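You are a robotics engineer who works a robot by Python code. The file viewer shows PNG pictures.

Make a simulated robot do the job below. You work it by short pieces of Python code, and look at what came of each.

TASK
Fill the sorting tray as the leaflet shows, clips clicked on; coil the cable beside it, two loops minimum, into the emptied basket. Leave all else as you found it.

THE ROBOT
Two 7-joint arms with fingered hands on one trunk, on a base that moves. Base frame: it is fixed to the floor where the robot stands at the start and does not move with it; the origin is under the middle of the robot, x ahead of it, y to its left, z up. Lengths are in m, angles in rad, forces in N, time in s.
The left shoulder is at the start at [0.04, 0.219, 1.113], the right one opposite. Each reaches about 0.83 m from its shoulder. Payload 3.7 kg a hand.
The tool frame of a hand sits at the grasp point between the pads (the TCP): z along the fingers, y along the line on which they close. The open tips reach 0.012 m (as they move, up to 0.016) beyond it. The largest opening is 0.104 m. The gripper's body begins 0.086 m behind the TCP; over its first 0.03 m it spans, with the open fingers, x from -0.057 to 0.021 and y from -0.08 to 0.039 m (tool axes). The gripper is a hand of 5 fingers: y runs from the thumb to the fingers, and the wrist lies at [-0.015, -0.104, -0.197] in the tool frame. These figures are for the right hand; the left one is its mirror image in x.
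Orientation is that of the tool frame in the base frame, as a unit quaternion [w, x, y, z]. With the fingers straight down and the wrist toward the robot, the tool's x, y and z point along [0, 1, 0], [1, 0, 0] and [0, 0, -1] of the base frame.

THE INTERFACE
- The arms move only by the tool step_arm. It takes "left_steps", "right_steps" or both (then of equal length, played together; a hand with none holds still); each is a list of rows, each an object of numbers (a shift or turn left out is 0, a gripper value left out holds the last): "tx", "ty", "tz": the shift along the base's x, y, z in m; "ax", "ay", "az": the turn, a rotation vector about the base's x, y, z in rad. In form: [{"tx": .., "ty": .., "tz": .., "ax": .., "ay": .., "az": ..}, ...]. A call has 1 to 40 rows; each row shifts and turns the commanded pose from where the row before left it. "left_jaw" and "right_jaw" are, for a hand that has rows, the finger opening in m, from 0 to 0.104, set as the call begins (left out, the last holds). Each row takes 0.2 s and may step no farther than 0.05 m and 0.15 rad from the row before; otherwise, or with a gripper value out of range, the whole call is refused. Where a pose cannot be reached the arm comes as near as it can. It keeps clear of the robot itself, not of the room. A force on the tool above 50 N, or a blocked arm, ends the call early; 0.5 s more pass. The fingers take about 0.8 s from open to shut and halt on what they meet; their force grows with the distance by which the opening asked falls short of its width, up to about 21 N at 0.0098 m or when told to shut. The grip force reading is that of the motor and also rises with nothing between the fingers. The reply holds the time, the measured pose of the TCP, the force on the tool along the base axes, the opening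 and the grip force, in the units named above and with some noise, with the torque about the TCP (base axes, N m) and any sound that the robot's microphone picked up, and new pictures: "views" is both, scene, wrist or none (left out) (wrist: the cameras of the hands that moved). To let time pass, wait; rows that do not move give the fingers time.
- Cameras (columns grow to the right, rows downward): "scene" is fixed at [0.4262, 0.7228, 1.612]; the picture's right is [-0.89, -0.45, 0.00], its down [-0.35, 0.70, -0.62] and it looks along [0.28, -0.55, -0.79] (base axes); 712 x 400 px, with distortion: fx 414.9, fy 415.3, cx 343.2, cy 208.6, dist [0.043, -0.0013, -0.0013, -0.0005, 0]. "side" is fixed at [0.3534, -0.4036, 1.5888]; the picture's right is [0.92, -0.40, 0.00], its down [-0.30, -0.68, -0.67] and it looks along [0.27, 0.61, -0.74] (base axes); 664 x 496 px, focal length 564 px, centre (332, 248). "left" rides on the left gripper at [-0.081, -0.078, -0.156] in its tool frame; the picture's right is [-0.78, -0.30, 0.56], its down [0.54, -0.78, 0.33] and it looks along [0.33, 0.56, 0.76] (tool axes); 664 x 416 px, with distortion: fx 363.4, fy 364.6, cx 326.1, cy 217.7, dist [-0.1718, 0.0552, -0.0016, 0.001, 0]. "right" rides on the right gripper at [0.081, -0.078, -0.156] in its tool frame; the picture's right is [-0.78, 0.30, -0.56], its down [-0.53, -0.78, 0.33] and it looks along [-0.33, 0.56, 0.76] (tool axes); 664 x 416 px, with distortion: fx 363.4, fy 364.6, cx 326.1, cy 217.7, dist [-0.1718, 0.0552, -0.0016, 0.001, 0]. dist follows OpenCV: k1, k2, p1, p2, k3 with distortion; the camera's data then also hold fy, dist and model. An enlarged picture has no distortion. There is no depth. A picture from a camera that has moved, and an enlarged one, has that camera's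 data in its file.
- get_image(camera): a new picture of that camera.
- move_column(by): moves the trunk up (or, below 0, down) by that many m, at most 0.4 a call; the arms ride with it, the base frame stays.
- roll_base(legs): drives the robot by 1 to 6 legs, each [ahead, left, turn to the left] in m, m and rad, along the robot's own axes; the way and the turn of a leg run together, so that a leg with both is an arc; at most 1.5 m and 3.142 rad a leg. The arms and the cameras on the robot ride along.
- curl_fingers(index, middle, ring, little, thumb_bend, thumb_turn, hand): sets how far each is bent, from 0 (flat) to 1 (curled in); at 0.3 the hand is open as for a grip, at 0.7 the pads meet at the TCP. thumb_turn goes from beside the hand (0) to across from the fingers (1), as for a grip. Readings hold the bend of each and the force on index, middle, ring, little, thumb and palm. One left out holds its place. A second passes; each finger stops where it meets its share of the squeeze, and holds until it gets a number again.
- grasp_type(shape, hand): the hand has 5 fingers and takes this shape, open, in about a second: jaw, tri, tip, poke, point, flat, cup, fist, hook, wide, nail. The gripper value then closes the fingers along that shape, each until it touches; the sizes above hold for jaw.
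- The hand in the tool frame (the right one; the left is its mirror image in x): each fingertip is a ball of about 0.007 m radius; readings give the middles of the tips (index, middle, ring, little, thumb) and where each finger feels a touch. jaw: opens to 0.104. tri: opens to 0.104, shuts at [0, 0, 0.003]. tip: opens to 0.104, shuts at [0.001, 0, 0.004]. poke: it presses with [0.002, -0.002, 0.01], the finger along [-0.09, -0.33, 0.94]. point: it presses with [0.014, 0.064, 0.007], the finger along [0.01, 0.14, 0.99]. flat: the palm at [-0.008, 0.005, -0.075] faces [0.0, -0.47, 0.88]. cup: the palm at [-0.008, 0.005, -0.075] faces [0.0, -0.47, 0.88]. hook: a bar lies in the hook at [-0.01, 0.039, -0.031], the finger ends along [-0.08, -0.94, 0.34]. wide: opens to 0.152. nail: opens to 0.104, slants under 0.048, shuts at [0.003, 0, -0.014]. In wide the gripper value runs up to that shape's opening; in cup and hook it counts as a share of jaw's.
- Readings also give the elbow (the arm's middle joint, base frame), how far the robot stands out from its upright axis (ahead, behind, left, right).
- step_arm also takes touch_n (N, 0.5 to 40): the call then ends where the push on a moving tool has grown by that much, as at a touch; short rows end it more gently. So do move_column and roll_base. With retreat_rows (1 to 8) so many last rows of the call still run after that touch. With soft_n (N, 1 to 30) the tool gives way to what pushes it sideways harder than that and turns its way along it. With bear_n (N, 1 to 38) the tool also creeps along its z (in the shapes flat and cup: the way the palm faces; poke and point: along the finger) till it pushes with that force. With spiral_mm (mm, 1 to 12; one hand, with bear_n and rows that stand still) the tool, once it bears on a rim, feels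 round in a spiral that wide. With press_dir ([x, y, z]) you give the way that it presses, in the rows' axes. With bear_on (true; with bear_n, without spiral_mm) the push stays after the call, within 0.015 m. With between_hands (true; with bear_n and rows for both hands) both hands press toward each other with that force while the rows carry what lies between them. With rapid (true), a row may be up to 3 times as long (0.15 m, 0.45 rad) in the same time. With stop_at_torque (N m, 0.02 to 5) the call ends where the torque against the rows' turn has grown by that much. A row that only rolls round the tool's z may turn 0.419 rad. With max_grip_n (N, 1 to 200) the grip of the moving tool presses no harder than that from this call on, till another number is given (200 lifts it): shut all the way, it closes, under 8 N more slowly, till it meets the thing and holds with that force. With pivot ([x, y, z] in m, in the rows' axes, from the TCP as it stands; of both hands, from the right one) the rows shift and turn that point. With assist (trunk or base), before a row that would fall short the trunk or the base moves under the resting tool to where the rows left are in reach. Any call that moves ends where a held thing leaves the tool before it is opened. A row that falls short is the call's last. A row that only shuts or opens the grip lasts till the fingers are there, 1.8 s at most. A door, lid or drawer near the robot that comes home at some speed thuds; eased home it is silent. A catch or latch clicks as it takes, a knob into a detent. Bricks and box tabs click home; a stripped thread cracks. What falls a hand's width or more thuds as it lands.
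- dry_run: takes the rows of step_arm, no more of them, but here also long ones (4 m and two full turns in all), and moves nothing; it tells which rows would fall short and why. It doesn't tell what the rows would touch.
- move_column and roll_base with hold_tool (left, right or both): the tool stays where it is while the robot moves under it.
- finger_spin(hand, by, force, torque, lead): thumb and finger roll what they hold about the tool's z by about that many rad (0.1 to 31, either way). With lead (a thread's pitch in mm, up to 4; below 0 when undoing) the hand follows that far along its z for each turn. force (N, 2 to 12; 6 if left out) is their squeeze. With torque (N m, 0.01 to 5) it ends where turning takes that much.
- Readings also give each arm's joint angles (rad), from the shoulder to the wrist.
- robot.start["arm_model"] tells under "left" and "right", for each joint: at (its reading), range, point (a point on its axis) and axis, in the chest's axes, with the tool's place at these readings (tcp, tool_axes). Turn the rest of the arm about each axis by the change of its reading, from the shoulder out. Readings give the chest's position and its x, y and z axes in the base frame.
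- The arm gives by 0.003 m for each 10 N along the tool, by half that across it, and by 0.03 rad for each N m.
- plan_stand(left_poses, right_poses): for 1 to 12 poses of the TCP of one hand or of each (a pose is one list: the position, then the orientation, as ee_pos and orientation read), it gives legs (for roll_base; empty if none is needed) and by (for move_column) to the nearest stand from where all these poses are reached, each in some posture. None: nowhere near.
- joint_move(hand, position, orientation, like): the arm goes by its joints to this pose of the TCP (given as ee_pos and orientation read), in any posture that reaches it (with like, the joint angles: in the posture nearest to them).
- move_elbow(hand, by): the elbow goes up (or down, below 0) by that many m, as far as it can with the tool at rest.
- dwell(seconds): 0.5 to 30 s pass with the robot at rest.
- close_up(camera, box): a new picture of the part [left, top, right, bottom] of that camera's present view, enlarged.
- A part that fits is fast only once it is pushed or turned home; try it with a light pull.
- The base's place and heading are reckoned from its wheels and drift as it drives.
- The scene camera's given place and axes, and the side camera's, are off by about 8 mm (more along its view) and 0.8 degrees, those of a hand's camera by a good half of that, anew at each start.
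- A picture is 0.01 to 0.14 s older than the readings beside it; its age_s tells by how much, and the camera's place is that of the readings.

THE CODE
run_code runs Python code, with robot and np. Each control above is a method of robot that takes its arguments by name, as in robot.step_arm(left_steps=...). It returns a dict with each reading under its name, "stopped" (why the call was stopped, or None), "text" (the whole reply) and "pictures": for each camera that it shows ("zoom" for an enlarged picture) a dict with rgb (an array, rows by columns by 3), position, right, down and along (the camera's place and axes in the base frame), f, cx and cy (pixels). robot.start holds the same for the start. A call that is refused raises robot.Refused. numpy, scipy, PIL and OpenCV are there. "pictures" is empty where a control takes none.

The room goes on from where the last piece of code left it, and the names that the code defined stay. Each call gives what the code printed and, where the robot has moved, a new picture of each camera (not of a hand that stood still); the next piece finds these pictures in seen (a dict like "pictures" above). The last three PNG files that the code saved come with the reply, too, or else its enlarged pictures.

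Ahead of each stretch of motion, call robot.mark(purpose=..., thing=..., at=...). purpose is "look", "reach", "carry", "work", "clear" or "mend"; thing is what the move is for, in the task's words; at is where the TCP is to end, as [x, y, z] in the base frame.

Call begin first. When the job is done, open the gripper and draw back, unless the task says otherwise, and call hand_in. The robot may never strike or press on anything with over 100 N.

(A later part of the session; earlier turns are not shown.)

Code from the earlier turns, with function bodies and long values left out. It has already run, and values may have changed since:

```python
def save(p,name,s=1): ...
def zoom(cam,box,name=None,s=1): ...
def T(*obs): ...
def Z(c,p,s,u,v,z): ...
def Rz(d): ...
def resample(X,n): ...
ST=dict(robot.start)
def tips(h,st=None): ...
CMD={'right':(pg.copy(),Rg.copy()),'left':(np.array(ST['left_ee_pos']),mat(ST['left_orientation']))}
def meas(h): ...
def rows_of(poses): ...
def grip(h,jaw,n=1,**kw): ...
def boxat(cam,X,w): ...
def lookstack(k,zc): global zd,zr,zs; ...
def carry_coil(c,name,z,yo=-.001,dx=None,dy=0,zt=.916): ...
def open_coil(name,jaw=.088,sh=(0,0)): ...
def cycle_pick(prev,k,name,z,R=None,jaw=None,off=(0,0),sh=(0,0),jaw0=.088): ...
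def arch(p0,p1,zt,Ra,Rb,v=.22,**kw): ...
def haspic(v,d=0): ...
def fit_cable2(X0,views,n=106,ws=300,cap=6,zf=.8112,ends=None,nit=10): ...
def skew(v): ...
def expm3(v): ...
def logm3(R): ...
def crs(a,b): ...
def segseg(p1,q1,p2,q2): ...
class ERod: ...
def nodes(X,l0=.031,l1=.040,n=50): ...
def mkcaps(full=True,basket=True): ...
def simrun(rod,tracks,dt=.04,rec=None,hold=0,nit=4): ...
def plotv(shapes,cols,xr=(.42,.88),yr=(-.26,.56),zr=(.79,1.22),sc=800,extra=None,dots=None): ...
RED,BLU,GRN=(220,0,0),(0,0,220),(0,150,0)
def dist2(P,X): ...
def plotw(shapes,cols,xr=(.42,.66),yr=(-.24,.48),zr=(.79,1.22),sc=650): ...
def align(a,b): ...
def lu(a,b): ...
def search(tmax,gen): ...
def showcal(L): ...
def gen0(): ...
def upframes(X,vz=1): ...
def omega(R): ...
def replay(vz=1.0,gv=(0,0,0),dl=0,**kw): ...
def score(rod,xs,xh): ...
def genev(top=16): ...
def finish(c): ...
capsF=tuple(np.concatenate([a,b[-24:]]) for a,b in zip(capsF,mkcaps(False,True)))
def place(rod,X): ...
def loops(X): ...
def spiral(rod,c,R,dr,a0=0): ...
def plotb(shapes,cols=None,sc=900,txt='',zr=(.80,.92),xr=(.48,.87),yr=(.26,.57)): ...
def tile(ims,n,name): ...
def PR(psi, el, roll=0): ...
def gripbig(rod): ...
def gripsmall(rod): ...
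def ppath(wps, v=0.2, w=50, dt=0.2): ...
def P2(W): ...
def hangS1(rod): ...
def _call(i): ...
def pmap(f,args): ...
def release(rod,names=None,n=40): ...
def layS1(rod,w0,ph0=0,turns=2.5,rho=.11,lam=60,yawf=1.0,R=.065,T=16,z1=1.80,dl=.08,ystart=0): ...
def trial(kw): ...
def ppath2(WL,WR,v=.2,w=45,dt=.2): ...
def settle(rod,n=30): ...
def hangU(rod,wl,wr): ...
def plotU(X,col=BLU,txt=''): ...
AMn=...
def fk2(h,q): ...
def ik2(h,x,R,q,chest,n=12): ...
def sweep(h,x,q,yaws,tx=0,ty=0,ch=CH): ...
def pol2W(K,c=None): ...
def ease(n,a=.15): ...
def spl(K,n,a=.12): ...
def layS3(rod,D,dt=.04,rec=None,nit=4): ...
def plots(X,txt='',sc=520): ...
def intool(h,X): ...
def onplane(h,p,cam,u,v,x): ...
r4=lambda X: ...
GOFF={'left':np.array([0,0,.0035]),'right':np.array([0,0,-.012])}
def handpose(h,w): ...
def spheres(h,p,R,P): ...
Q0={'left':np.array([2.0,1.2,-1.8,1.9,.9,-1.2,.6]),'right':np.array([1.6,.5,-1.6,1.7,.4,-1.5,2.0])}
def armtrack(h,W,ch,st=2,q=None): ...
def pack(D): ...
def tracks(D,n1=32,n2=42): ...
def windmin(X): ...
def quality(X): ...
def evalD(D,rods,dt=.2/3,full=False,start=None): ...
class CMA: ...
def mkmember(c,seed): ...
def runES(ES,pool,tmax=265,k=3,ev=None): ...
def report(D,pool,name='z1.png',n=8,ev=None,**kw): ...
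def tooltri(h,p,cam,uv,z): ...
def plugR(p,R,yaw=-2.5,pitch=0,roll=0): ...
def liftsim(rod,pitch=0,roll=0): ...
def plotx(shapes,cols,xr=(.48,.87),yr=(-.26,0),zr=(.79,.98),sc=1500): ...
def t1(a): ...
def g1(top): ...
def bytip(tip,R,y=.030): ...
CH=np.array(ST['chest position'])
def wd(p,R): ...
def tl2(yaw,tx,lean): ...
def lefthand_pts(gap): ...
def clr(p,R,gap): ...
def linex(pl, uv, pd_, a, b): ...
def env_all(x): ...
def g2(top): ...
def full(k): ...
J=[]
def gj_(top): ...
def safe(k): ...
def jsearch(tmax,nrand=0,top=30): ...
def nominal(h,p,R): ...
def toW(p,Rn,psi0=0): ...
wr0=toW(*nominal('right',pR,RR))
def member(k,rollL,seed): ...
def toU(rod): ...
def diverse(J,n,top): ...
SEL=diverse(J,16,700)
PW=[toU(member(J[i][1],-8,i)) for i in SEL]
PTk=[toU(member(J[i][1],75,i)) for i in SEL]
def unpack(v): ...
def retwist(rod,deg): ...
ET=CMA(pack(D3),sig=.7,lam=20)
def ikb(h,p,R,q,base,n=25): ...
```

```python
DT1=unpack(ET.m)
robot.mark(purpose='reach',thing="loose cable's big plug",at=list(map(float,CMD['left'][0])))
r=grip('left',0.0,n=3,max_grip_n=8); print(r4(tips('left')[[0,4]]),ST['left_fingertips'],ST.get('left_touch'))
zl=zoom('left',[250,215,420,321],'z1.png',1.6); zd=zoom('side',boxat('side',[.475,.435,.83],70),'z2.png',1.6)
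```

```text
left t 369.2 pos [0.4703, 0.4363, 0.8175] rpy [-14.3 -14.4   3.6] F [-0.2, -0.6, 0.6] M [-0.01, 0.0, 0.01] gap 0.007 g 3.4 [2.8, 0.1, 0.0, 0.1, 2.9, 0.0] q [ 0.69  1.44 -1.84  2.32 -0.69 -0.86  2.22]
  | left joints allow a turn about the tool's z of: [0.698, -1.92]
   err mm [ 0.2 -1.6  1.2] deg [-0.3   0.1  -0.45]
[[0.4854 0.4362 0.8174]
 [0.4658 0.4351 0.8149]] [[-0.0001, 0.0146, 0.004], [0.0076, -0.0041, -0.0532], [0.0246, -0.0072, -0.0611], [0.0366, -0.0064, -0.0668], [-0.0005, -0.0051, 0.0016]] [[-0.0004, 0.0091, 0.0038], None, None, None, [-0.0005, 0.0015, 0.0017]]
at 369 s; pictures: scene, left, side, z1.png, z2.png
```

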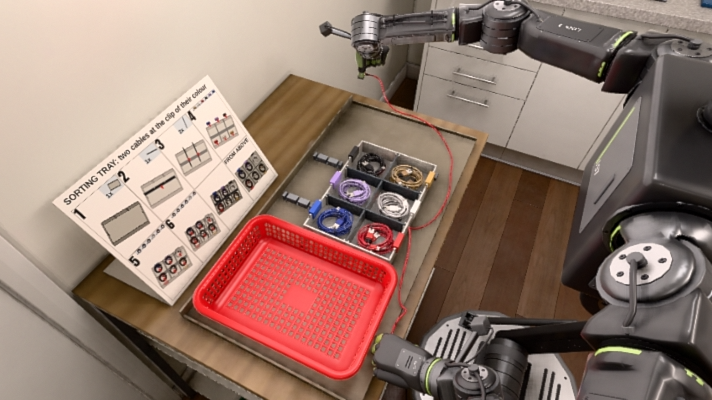

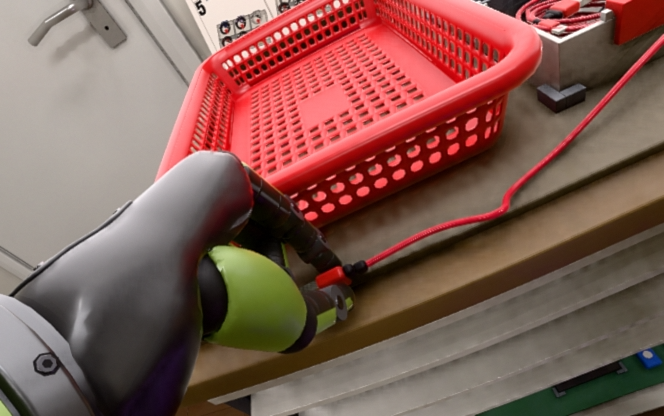

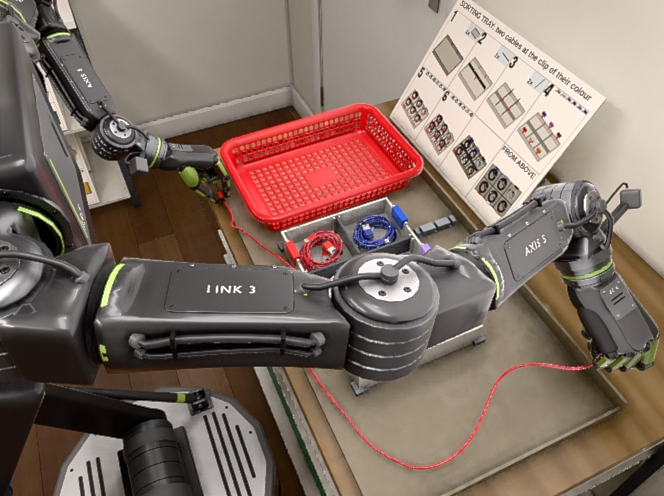

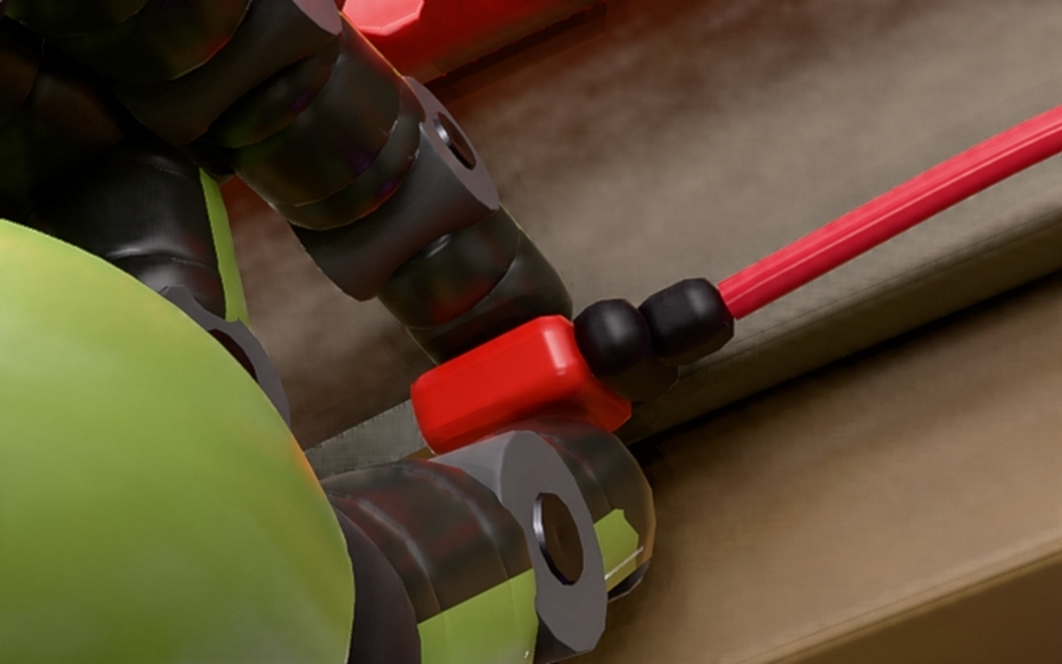

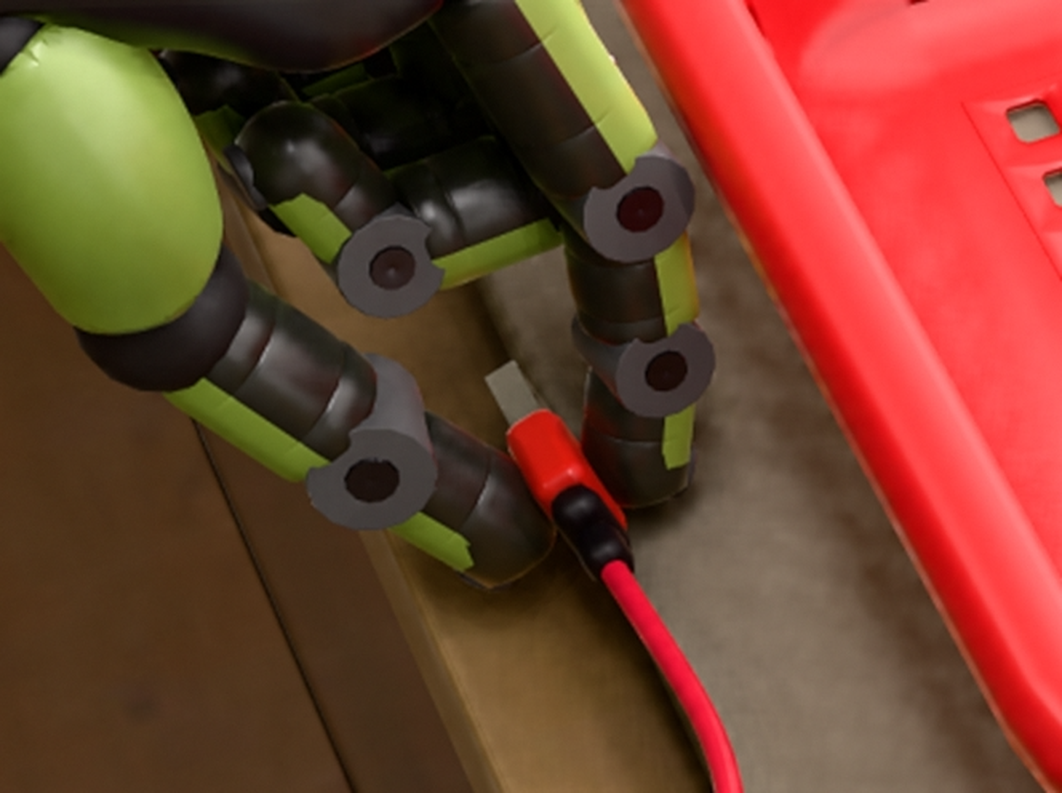

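```python
b1=zoom('scene',[390,280,600,398],'z1.png',1.6); b2=zoom('side',[40,340,330,496],'z2.png',1.6); b3=robot.get_image(camera='left')['pictures']['left']
print(robot.start['text'][:1500])
```

```text
clock: 0.0
left_ee_pos: [0.4538, 0.386, 0.99]
left_orientation: [0.0, 0.707, 0.707, -0.001]
left_force: [-0.1, -0.2, 0.0]
left_moment: [0.01, 0.0, -0.02]
left_finger_gap: 0.1035
left_grasp_force: 0.1
left_shape: jaw
left_bend: [0.3, 0.3, 0.3, 0.3, 0.3, 0.97]
left_finger forces: [0.0, 0.1, 0.0, 0.0, 0.1, 0.0]
left_fingertips: [[-0.0061, 0.0579, 0.0025], [0.0104, 0.0591, 0.0039], [0.0279, 0.0598, 0.0001], [0.0429, 0.057, -0.0188], [-0.0001, -0.059, 0.0021]]
left_joint angles: [0.632, 1.136, -0.113, 1.991, 1.122, -1.635, 0.428]
left_elbow: [0.1336, 0.505, 1.014]
right_ee_pos: [0.475, -0.1043, 1.0345]
right_orientation: [-0.001, 0.707, 0.707, -0.001]
right_force: [-0.2, 0.4, 0.3]
right_moment: [0.0, 0.0, 0.0]
right_finger_gap: 0.1033
right_grasp_force: 0.0
right_shape: jaw
right_bend: [0.3, 0.3, 0.3, 0.3, 0.3, 0.97]
right_finger forces: [0.0, 0.0, 0.0, 0.0, 0.1, 0.1]
right_fingertips: [[0.0065, 0.0582, 0.0031], [-0.0116, 0.0593, 0.0039], [-0.0276, 0.0592, -0.0004], [-0.0429, 0.0568, -0.0191], [-0.0007, -0.0594, 0.0021]]
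right_joint angles: [1.541, 0.597, -1.114, 2.002, -2.063, 1.815, -1.929]
right_elbow: [0.3143, -0.3817, 1.1126]
trunk travel left (down, up): [-0.35, 0.121]
robot x, y, heading: [-0.0002, -0.0017, 0.003]
stands out: [0.551, 0.374, 0.583, 0.454]
chest position: [0.002, 0.0018, 1.1116]
chest axes: [[1.0, 0.0, -0.0016], [0.0, 1.0, -0.0012], [0.0016, 0.0012, 1.0]]
at 369 s; pictures: z1.png, z2.png
```

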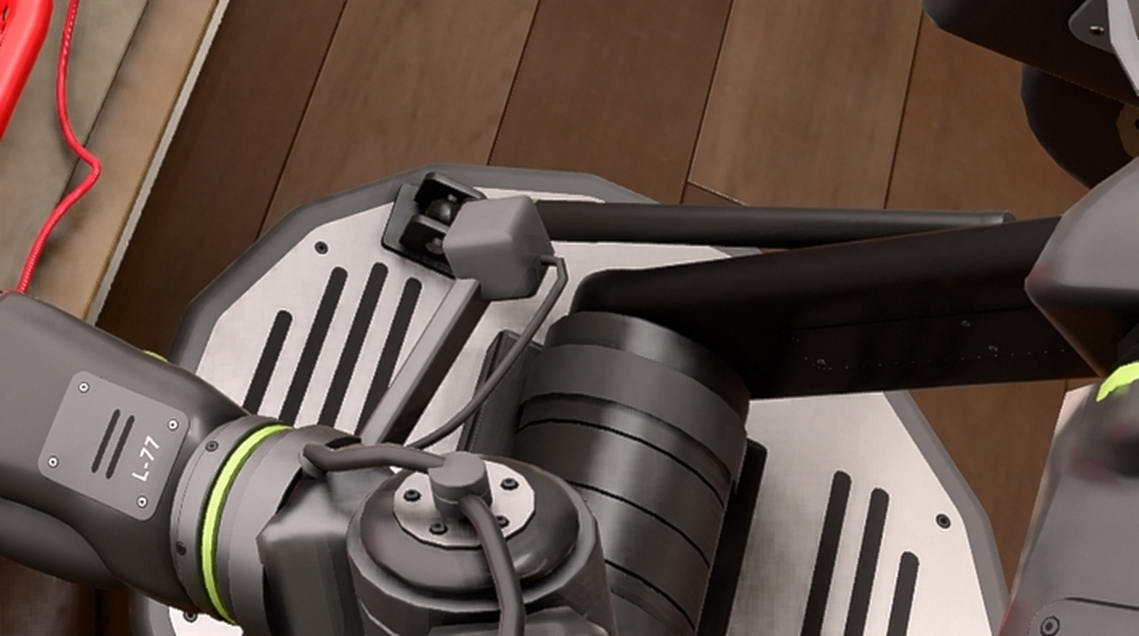

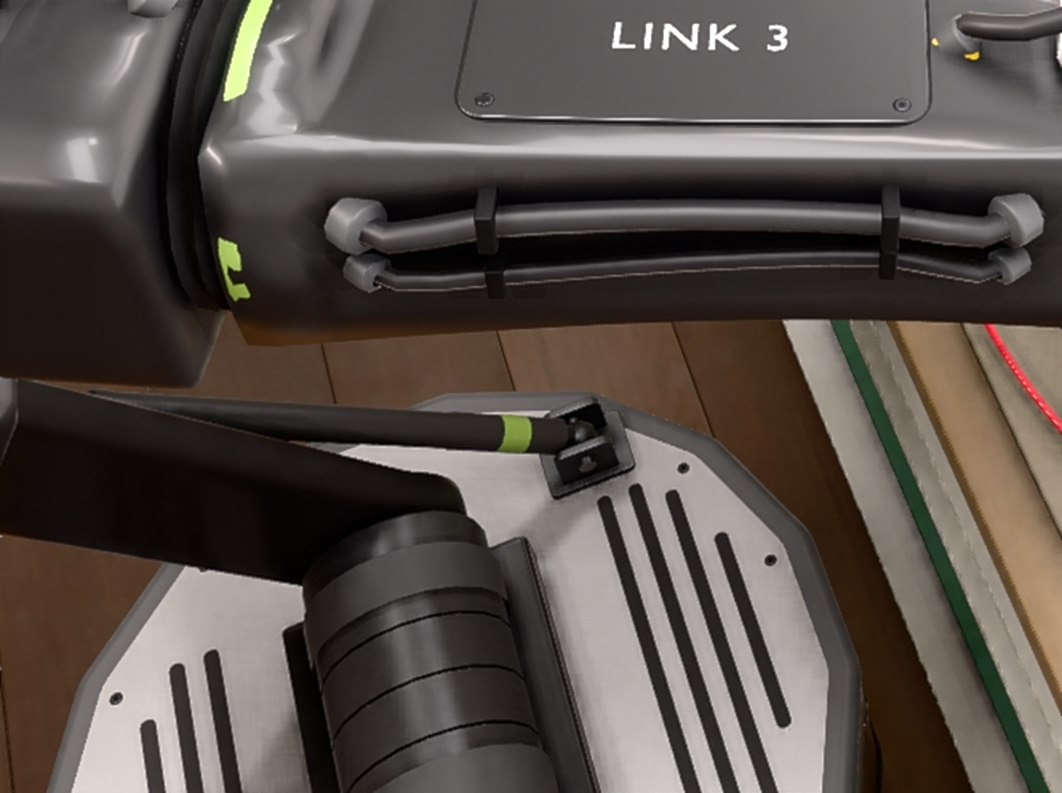

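```python
for a in ((321,246),(190,617),(943,521)):
    for b in ((770,560),(683,468),(116,698)):
        X,e=T(('scene',b1,1.6,*a),('side',b2,1.6,*b))
        if e[0]<.006: print(a,b,r4(X),r4(e[0]))
for zb in (.2,.28):
    P_=np.array([Z('side',b2,1.6,*uv,zb) for uv in ((590,393),(715,437),(808,530),(860,665),(862,780),(445,398),(82,690))]+[Z('scene',b1,1.6,*uv,zb) for uv in ((430,163),(305,205),(190,305),(590,175),(970,510))]); print(zb,np.round(P_[:,:2],3).tolist(),np.round(np.linalg.norm(P_[:,:2]-[.1695,.1676],axis=1),3))
for z in (.2,.3,.45,.6,.7): print(z,'shelf edge',r4(Z('side',b2,1.6,785,322,z)),r4(Z('side',b2,1.6,965,790,z)),'scene line',r4(Z('scene',b1,1.6,225,5,z)),r4(Z('scene',b1,1.6,95,325,z)))
save(b3,'z1.png',1.8)
```

```text
(190, 617) (683, 468) [0.3565 0.2974 0.2463] 0.0019
(943, 521) (116, 698) [0.0493 0.1638 0.4904] 0.004
0.2 [[0.313, 0.407], [0.387, 0.336], [0.426, 0.241], [0.427, 0.136], [0.402, 0.065], [0.214, 0.446], [-0.056, 0.332], [0.309, -0.066], [0.375, 0.001], [0.419, 0.102], [0.21, -0.107], [-0.054, 0.005]] [0.279 0.275 0.266 0.259 0.254 0.282 0.279 0.272 0.264 0.258 0.278 0.277]
0.28 [[0.315, 0.36], [0.385, 0.292], [0.421, 0.203], [0.422, 0.105], [0.399, 0.038], [0.222, 0.397], [-0.032, 0.289], [0.315, -0.022], [0.377, 0.042], [0.419, 0.137], [0.221, -0.06], [-0.028, 0.046]] [0.241 0.249 0.254 0.261 0.264 0.235 0.236 0.239 0.243 0.252 0.234 0.232]
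0.2 shelf edge [0.4635 0.4045 0.2   ] [0.4613 0.0321 0.2   ] scene line [ 0.4735 -0.1171  0.2   ] [0.4694 0.1423 0.2   ]
0.3 shelf edge [0.4554 0.3457 0.3   ] [0.4534 0.0002 0.3   ] scene line [ 0.4698 -0.0576  0.3   ] [0.466  0.1836 0.3   ]
0.45 shelf edge [0.4433 0.2576 0.45  ] [ 0.4414 -0.0478  0.45  ] scene line [0.4642 0.0316 0.45  ] [0.4608 0.2455 0.45  ]
0.6 shelf edge [0.4311 0.1694 0.6   ] [ 0.4295 -0.0957  0.6   ] scene line [0.4587 0.1208 0.6   ] [0.4557 0.3074 0.6   ]
0.7 shelf edge [0.423  0.1106 0.7   ] [ 0.4216 -0.1277  0.7   ] scene line [0.4549 0.1803 0.7   ] [0.4523 0.3486 0.7   ]
at 369 s; pictures: z1.png
```

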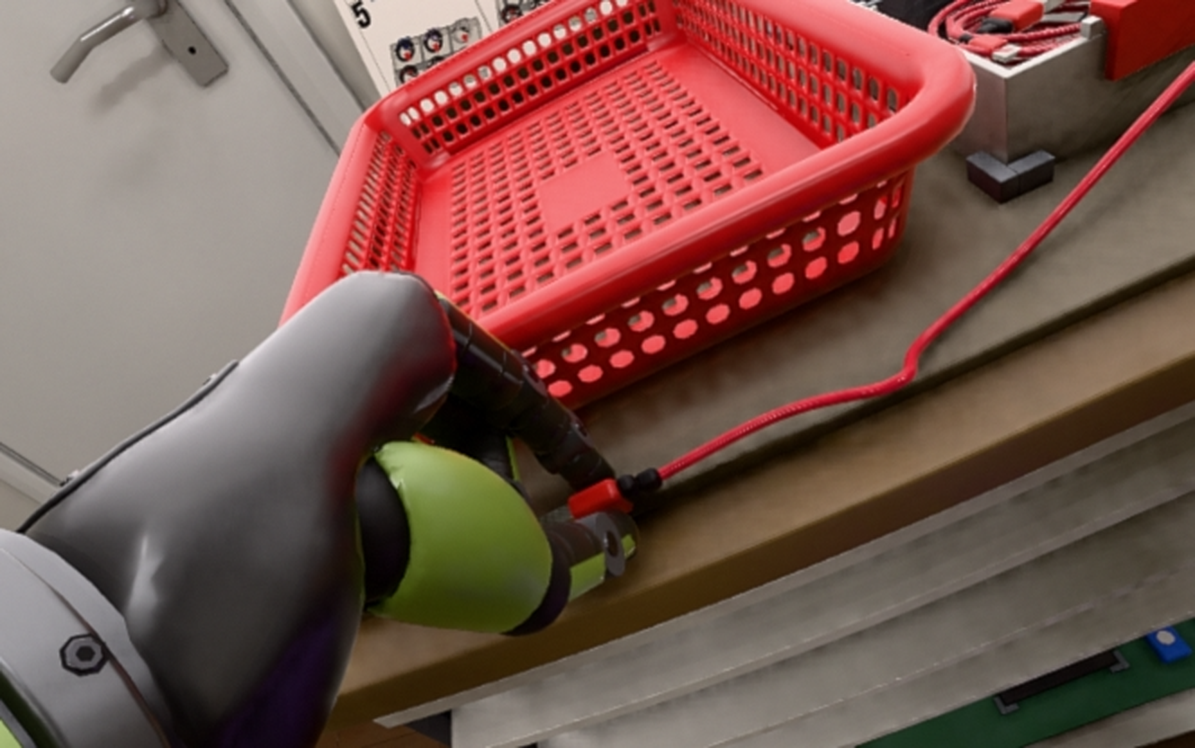

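```python
GOFF['left']=np.array([-.0005,.005,.0025]); pL,RL=CMD['left']; wl0=toW(*nominal('left',*meas('left')),90); print(wl0)
M0=[member(J[i][1],78,i) for i in SEL]
LIFT=([wl0,[.470,.434,.875,90,-24,-12],[.470,.425,.96,80,-27,12],[.478,.41,1.09,68,-12,24],[.50,.40,1.25,60,5,22],[.545,.41,1.36,55,14,15],[.59,.42,1.41,52,16,10]],
      [wr0,[.80,-.20,.96,10,6,-3],[.71,-.19,1.0,12,12,0],[.58,-.145,1.09,16,20,5],[.515,-.03,1.18,26,26,10],[.535,.11,1.235,38,30,15],[.60,.22,1.245,45,30,18]])
a,b=ppath2(*LIFT,v=.16,w=36); print(len(a))
TCAP=tuple(x[:-24] for x in capsF)
def capdist(X,caps):
    Y=resample(X,200)[0]; A,B,rc=caps; AB=B-A; u=np.clip(((Y[:,None]-A)*AB).sum(2)/(AB*AB).sum(1),0,1); return (np.linalg.norm(Y[:,None]-A-u[...,None]*AB,axis=2)-rc-.00175).min()
def liftchk(rod):
    rod=rod.clone(); o=simrun(rod,{'L':P2(a),'R':P2(b)},rec=1,hold=10); return o
O=pmap(liftchk,M0[:8])
for o in O: print([int(min(99,capdist(x,TCAP)*1000)) for x in o[::2]],[int(min(99,capdist(x,tuple(c[-24:] for c in capsF))*1000)) for x in o[::4]],round(o[-1][:,2].min(),3))
hl=[handpose('left',w) for w in a]; hr=[handpose('right',w) for w in b]; print([round(wd(*x),3) for x in hl[::3]])
print(robot.dry_run(left_steps=rows_of([CMD['left']]+hl[1:]),right_steps=rows_of([CMD['right']]+hr[1:]))['text'].split('\n')[:3])
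print([clr(p,R,.012)[0] for p,R in hl[:14]])
tile([plotv(o[::4],[BLU]*(len(o[::4])-1)+[RED],zr=(.79,1.45),sc=600) for o in O[:3]],3,'z1.png')
```

```text
[  0.4758   0.4355   0.8165  90.0021 -13.8448 -14.8168]
30
[0, 0, 0, 7, 38, 28, 29, 56, 90, 77, 80, 81, 71, 66, 67] [40, 24, 84, 79, 86, 99, 81, 66] 0.927
[18, 18, 21, 36, 43, 54, 54, 68, 93, 95, 91, 87, 78, 70, 70] [41, 22, 86, 99, 99, 99, 96, 73] 0.931
[0, 0, 5, 22, 31, 30, 33, 71, 94, 87, 92, 90, 83, 77, 77] [33, 19, 77, 79, 99, 99, 93, 75] 0.937
[5, 10, 12, 31, 35, 33, 38, 71, 87, 93, 95, 98, 96, 87, 87] [39, 28, 95, 71, 94, 99, 99, 99] 0.948
[13, 14, 18, 27, 38, 41, 48, 81, 99, 99, 98, 94, 81, 70, 69] [34, 16, 79, 98, 99, 99, 96, 70] 0.929
[7, 11, 18, 22, 33, 23, 27, 70, 97, 84, 93, 89, 82, 75, 75] [30, 26, 79, 60, 88, 99, 92, 73] 0.935
[0, 3, 5, 13, 41, 29, 28, 57, 93, 75, 78, 79, 69, 64, 65] [37, 23, 97, 96, 89, 99, 85, 70] 0.925
[0, 0, 0, 31, 36, 33, 40, 99, 99, 99, 99, 99, 99, 95, 94] [35, 21, 88, 89, 99, 99, 99, 97] 0.95
[np.float64(0.282), np.float64(0.265), np.float64(0.253), np.float64(0.286), np.float64(0.3), np.float64(0.326), np.float64(0.376), np.float64(0.428), np.float64(0.472), np.float64(0.503)]
['every row is in reach', 'left fingertips at the last pose, as now bent (base frame): [[0.597, 0.415, 1.408], [0.586, 0.413, 1.467], [0.593, 0.425, 1.48], [0.599, 0.432, 1.489], [0.582, 0.425, 1.413]]', 'right fingertips at the last pose, as now bent (base frame): [[0.61, 0.213, 1.249], [0.589, 0.187, 1.282], [0.577, 0.174, 1.28], [0.568, 0.165, 1.278], [0.593, 0.222, 1.255]]']
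[np.float64(-5.4), np.float64(-5.3), np.float64(-3.2), np.float64(1.2), np.float64(14.8), np.float64(32.6), np.float64(51.8), np.float64(71.7), np.float64(93.8), np.float64(116.5), np.float64(139.5), np.float64(163.3), np.float64(188.2), np.float64(214.8)]
at 369 s; pictures: scene, side, z1.png
```

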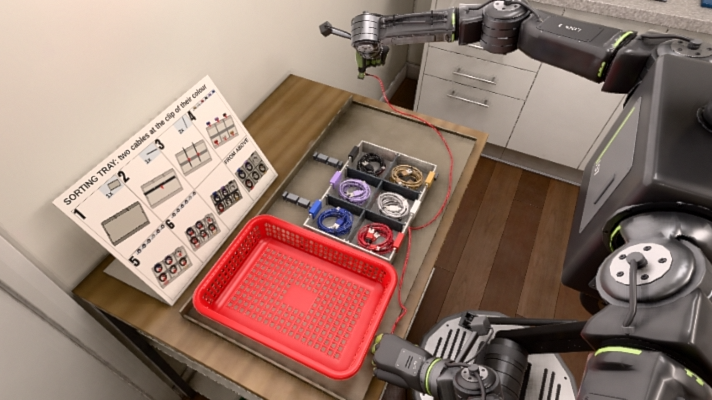

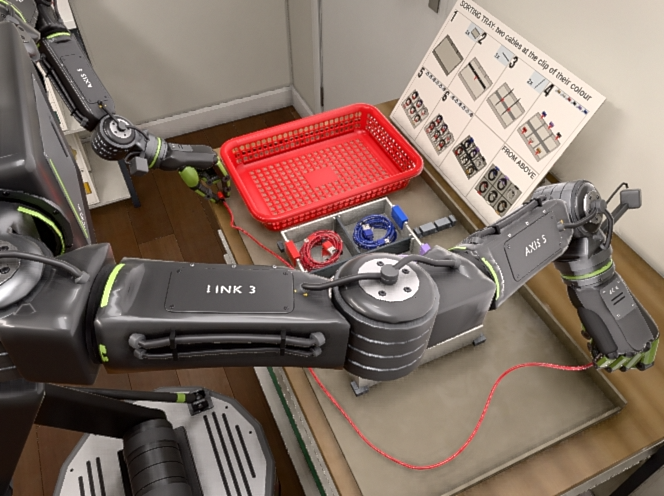

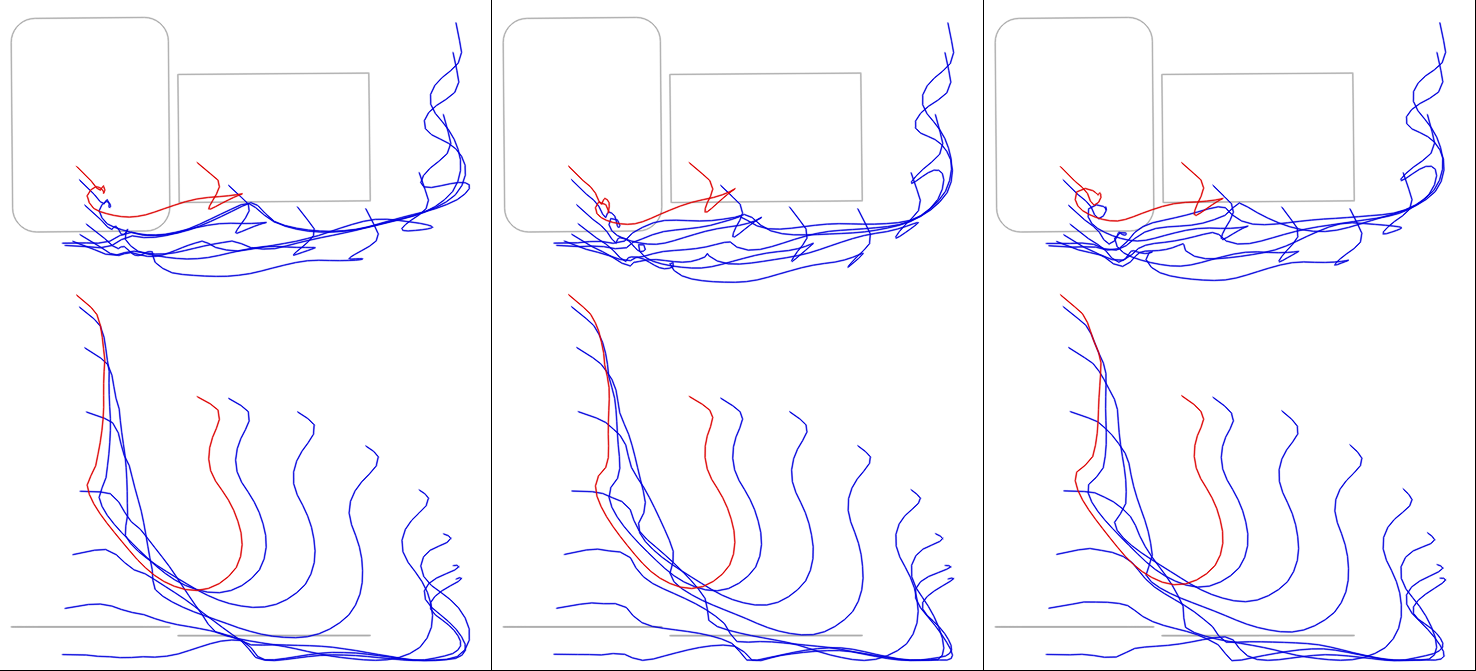

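```python
import inspect
src=open('helpers_backup.py').read()
print(len(src))
import re
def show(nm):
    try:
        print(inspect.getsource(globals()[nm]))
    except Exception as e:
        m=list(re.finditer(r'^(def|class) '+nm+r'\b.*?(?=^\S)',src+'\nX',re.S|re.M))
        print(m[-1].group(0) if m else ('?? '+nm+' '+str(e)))
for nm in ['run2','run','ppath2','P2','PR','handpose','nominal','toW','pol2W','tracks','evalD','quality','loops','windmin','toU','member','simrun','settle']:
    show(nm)
```

```text
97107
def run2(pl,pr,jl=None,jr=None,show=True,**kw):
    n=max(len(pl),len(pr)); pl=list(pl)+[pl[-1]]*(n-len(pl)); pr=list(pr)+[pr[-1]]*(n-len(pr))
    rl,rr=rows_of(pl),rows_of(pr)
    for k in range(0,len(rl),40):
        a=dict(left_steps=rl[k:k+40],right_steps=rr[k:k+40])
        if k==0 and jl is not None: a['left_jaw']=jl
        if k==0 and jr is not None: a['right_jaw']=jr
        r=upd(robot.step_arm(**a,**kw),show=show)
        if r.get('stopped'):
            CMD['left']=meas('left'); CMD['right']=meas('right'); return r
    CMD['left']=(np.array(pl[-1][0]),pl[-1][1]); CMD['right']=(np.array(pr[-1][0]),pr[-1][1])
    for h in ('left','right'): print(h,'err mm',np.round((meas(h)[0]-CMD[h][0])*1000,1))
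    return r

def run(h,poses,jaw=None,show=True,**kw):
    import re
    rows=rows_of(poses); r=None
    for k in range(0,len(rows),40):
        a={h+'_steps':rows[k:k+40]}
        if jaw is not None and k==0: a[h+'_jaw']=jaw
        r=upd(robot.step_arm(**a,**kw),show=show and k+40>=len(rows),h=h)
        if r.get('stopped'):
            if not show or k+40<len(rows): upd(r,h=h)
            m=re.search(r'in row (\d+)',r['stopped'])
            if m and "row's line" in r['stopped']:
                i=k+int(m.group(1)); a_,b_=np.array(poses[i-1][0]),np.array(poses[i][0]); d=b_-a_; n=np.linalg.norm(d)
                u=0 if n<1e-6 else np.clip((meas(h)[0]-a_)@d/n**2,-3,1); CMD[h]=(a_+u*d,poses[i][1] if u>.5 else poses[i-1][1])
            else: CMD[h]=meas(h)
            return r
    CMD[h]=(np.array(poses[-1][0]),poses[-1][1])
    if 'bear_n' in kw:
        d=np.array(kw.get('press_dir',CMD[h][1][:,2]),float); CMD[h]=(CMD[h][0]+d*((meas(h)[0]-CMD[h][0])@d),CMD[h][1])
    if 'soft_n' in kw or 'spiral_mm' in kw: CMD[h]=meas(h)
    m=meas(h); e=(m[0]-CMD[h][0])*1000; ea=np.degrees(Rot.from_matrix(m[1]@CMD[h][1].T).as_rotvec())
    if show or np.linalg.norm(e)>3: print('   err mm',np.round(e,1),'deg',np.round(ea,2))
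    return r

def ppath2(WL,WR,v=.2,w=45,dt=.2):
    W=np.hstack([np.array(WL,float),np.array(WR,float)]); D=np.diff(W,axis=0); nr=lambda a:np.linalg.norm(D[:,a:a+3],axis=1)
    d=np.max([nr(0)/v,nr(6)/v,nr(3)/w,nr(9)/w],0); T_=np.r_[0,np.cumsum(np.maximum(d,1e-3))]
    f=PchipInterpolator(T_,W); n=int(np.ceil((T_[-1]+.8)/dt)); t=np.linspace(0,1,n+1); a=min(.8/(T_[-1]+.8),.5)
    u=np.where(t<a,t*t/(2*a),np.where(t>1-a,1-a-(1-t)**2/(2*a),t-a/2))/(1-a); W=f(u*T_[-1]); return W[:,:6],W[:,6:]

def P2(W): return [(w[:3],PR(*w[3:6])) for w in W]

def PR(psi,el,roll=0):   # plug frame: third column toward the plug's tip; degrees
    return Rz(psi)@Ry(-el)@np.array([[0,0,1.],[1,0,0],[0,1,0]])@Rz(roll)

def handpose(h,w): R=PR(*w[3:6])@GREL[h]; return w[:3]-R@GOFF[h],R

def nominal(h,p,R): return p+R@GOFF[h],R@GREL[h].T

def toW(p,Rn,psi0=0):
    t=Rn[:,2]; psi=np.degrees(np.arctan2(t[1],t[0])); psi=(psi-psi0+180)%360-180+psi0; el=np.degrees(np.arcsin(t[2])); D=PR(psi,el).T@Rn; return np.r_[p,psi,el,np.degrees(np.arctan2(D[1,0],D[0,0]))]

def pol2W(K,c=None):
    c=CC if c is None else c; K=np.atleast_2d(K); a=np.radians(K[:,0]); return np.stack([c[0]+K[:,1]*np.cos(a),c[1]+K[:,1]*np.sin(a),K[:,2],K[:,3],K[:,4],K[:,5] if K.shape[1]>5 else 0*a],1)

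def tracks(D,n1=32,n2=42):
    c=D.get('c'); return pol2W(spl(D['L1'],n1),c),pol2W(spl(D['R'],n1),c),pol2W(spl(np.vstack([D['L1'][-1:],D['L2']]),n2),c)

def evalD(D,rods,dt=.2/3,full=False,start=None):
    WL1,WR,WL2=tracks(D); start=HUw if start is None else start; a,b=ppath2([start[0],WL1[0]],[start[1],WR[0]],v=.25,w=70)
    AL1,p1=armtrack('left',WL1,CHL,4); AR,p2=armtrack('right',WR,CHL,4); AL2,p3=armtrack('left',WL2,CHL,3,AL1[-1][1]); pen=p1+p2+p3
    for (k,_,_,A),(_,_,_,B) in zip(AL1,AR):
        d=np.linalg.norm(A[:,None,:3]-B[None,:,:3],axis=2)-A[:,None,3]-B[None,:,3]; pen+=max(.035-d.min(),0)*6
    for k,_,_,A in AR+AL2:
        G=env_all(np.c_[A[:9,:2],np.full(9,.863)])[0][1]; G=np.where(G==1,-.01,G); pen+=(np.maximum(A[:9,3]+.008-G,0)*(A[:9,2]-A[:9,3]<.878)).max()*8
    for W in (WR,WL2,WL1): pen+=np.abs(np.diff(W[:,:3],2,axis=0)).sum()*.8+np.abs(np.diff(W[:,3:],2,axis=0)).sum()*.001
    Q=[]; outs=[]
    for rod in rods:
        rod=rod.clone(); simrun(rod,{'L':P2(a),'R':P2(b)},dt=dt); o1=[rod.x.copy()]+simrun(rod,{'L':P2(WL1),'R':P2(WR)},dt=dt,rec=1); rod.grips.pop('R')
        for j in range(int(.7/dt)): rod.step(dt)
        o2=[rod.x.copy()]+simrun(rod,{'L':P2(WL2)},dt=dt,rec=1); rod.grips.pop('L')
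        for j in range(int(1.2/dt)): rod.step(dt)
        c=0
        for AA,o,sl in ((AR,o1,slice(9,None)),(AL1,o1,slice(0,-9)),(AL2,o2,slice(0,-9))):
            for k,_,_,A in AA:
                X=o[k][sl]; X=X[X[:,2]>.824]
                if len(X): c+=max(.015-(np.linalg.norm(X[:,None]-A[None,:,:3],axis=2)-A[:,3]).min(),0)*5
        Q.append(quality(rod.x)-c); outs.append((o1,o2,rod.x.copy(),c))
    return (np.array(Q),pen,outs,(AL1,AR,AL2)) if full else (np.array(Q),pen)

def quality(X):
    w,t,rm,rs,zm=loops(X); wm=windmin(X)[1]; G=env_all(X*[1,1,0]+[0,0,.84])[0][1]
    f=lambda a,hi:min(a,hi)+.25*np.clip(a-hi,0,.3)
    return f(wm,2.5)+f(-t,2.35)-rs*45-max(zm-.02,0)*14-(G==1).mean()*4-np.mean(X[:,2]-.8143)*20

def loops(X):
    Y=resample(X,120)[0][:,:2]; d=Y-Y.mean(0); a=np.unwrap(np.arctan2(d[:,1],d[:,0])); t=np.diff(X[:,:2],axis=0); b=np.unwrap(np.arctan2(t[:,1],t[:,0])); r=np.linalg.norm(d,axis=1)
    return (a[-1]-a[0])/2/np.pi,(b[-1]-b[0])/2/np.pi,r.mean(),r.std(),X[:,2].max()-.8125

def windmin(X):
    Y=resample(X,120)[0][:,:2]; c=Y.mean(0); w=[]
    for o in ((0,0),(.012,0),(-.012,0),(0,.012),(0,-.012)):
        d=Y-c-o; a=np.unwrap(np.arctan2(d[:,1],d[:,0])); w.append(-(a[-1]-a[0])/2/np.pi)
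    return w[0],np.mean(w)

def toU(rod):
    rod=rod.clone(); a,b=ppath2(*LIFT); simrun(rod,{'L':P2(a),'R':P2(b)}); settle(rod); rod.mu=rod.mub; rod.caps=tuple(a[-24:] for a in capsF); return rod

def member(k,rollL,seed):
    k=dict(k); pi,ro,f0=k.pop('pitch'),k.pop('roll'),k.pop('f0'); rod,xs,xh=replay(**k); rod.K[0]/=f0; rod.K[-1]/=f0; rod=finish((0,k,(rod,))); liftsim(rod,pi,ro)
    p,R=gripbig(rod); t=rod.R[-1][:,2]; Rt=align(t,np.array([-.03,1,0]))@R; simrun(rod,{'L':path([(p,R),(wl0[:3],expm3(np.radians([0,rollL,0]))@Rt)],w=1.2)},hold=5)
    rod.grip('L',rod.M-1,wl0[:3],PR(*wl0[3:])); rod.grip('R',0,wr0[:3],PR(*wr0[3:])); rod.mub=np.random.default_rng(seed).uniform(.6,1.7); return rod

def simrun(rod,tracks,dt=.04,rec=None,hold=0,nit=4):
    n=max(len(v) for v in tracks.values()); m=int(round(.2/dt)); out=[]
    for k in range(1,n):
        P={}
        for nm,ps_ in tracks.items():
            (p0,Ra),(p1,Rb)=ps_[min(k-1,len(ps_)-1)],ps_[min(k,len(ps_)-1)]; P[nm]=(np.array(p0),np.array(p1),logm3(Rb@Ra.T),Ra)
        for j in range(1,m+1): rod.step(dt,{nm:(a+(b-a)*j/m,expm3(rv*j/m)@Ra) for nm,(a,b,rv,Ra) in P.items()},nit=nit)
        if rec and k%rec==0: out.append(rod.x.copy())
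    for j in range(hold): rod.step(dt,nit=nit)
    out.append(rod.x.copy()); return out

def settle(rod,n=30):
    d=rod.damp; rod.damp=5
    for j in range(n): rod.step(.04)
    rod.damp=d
at 369 s; pictures: none, as the robot has not moved
```

```python
for c,n in (('scene','z1.png'),('side','z2.png'),('left','z3.png')):
    r=robot.get_image(camera=c); 
    from PIL import Image
    Image.fromarray(r['pictures'][c]['rgb']).resize((r['pictures'][c]['rgb'].shape[1]*2,r['pictures'][c]['rgb'].shape[0]*2),Image.LANCZOS).save(n)
print(r['text'][:1500])
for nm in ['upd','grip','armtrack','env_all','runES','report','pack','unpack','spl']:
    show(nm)
```

```text
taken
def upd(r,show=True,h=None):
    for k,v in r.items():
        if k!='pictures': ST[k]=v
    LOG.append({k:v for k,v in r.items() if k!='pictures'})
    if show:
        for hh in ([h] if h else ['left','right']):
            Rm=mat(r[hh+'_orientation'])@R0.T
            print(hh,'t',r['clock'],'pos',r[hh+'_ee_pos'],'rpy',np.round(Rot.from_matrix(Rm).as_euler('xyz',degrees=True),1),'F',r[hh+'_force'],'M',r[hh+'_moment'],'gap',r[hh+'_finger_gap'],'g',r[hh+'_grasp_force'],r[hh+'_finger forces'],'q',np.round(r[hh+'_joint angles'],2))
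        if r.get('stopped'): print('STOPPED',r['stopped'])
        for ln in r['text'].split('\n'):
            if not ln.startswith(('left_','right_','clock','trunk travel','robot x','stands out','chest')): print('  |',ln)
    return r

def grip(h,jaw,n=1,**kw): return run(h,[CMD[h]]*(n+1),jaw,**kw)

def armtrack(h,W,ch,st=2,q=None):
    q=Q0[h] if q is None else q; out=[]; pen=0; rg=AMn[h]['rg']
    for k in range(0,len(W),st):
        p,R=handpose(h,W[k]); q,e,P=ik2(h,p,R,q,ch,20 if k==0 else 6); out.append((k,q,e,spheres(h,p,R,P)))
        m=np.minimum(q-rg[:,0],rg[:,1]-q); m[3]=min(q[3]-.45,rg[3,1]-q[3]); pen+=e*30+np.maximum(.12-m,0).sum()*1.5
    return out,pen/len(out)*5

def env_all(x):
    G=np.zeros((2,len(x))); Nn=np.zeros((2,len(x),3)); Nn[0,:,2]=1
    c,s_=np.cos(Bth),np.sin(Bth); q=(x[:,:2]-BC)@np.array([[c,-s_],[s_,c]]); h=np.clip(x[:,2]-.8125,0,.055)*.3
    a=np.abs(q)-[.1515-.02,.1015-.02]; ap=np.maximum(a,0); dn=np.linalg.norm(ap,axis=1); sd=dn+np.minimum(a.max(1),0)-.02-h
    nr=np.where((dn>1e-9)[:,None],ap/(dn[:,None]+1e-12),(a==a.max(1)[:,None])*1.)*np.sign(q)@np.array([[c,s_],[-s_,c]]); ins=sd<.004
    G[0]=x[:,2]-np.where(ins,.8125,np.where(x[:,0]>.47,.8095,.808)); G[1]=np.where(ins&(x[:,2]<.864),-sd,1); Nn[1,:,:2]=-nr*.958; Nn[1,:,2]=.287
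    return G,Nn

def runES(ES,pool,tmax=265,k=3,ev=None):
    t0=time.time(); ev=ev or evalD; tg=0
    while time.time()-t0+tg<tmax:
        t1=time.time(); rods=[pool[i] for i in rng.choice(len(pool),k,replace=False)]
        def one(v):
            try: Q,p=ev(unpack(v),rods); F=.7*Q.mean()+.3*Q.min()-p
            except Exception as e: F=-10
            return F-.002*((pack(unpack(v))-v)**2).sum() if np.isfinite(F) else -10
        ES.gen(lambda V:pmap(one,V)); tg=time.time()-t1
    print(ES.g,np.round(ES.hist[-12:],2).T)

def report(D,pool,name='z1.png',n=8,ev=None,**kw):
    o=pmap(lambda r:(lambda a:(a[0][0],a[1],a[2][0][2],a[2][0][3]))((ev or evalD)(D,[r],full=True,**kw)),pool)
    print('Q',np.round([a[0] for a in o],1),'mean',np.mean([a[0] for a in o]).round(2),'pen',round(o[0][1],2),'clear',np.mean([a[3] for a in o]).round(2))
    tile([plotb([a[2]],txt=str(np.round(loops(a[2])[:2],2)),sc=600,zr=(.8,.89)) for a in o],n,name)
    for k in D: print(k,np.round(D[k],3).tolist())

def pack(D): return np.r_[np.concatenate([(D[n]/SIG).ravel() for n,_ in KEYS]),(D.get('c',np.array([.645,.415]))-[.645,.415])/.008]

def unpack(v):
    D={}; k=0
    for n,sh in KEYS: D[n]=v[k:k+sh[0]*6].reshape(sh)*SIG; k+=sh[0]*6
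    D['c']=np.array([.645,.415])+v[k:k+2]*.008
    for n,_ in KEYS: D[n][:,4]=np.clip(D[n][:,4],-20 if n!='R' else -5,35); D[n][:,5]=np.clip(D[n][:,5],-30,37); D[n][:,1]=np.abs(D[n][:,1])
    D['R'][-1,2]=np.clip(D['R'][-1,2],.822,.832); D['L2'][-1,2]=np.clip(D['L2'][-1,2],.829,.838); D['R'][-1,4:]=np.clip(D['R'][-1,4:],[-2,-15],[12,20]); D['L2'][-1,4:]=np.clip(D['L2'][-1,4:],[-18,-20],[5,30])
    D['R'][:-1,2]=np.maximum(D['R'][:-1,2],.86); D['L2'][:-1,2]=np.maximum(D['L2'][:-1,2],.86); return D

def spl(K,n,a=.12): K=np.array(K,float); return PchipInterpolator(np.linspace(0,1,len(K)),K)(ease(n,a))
at 369 s; pictures: z1.png, z2.png, z3.png
```

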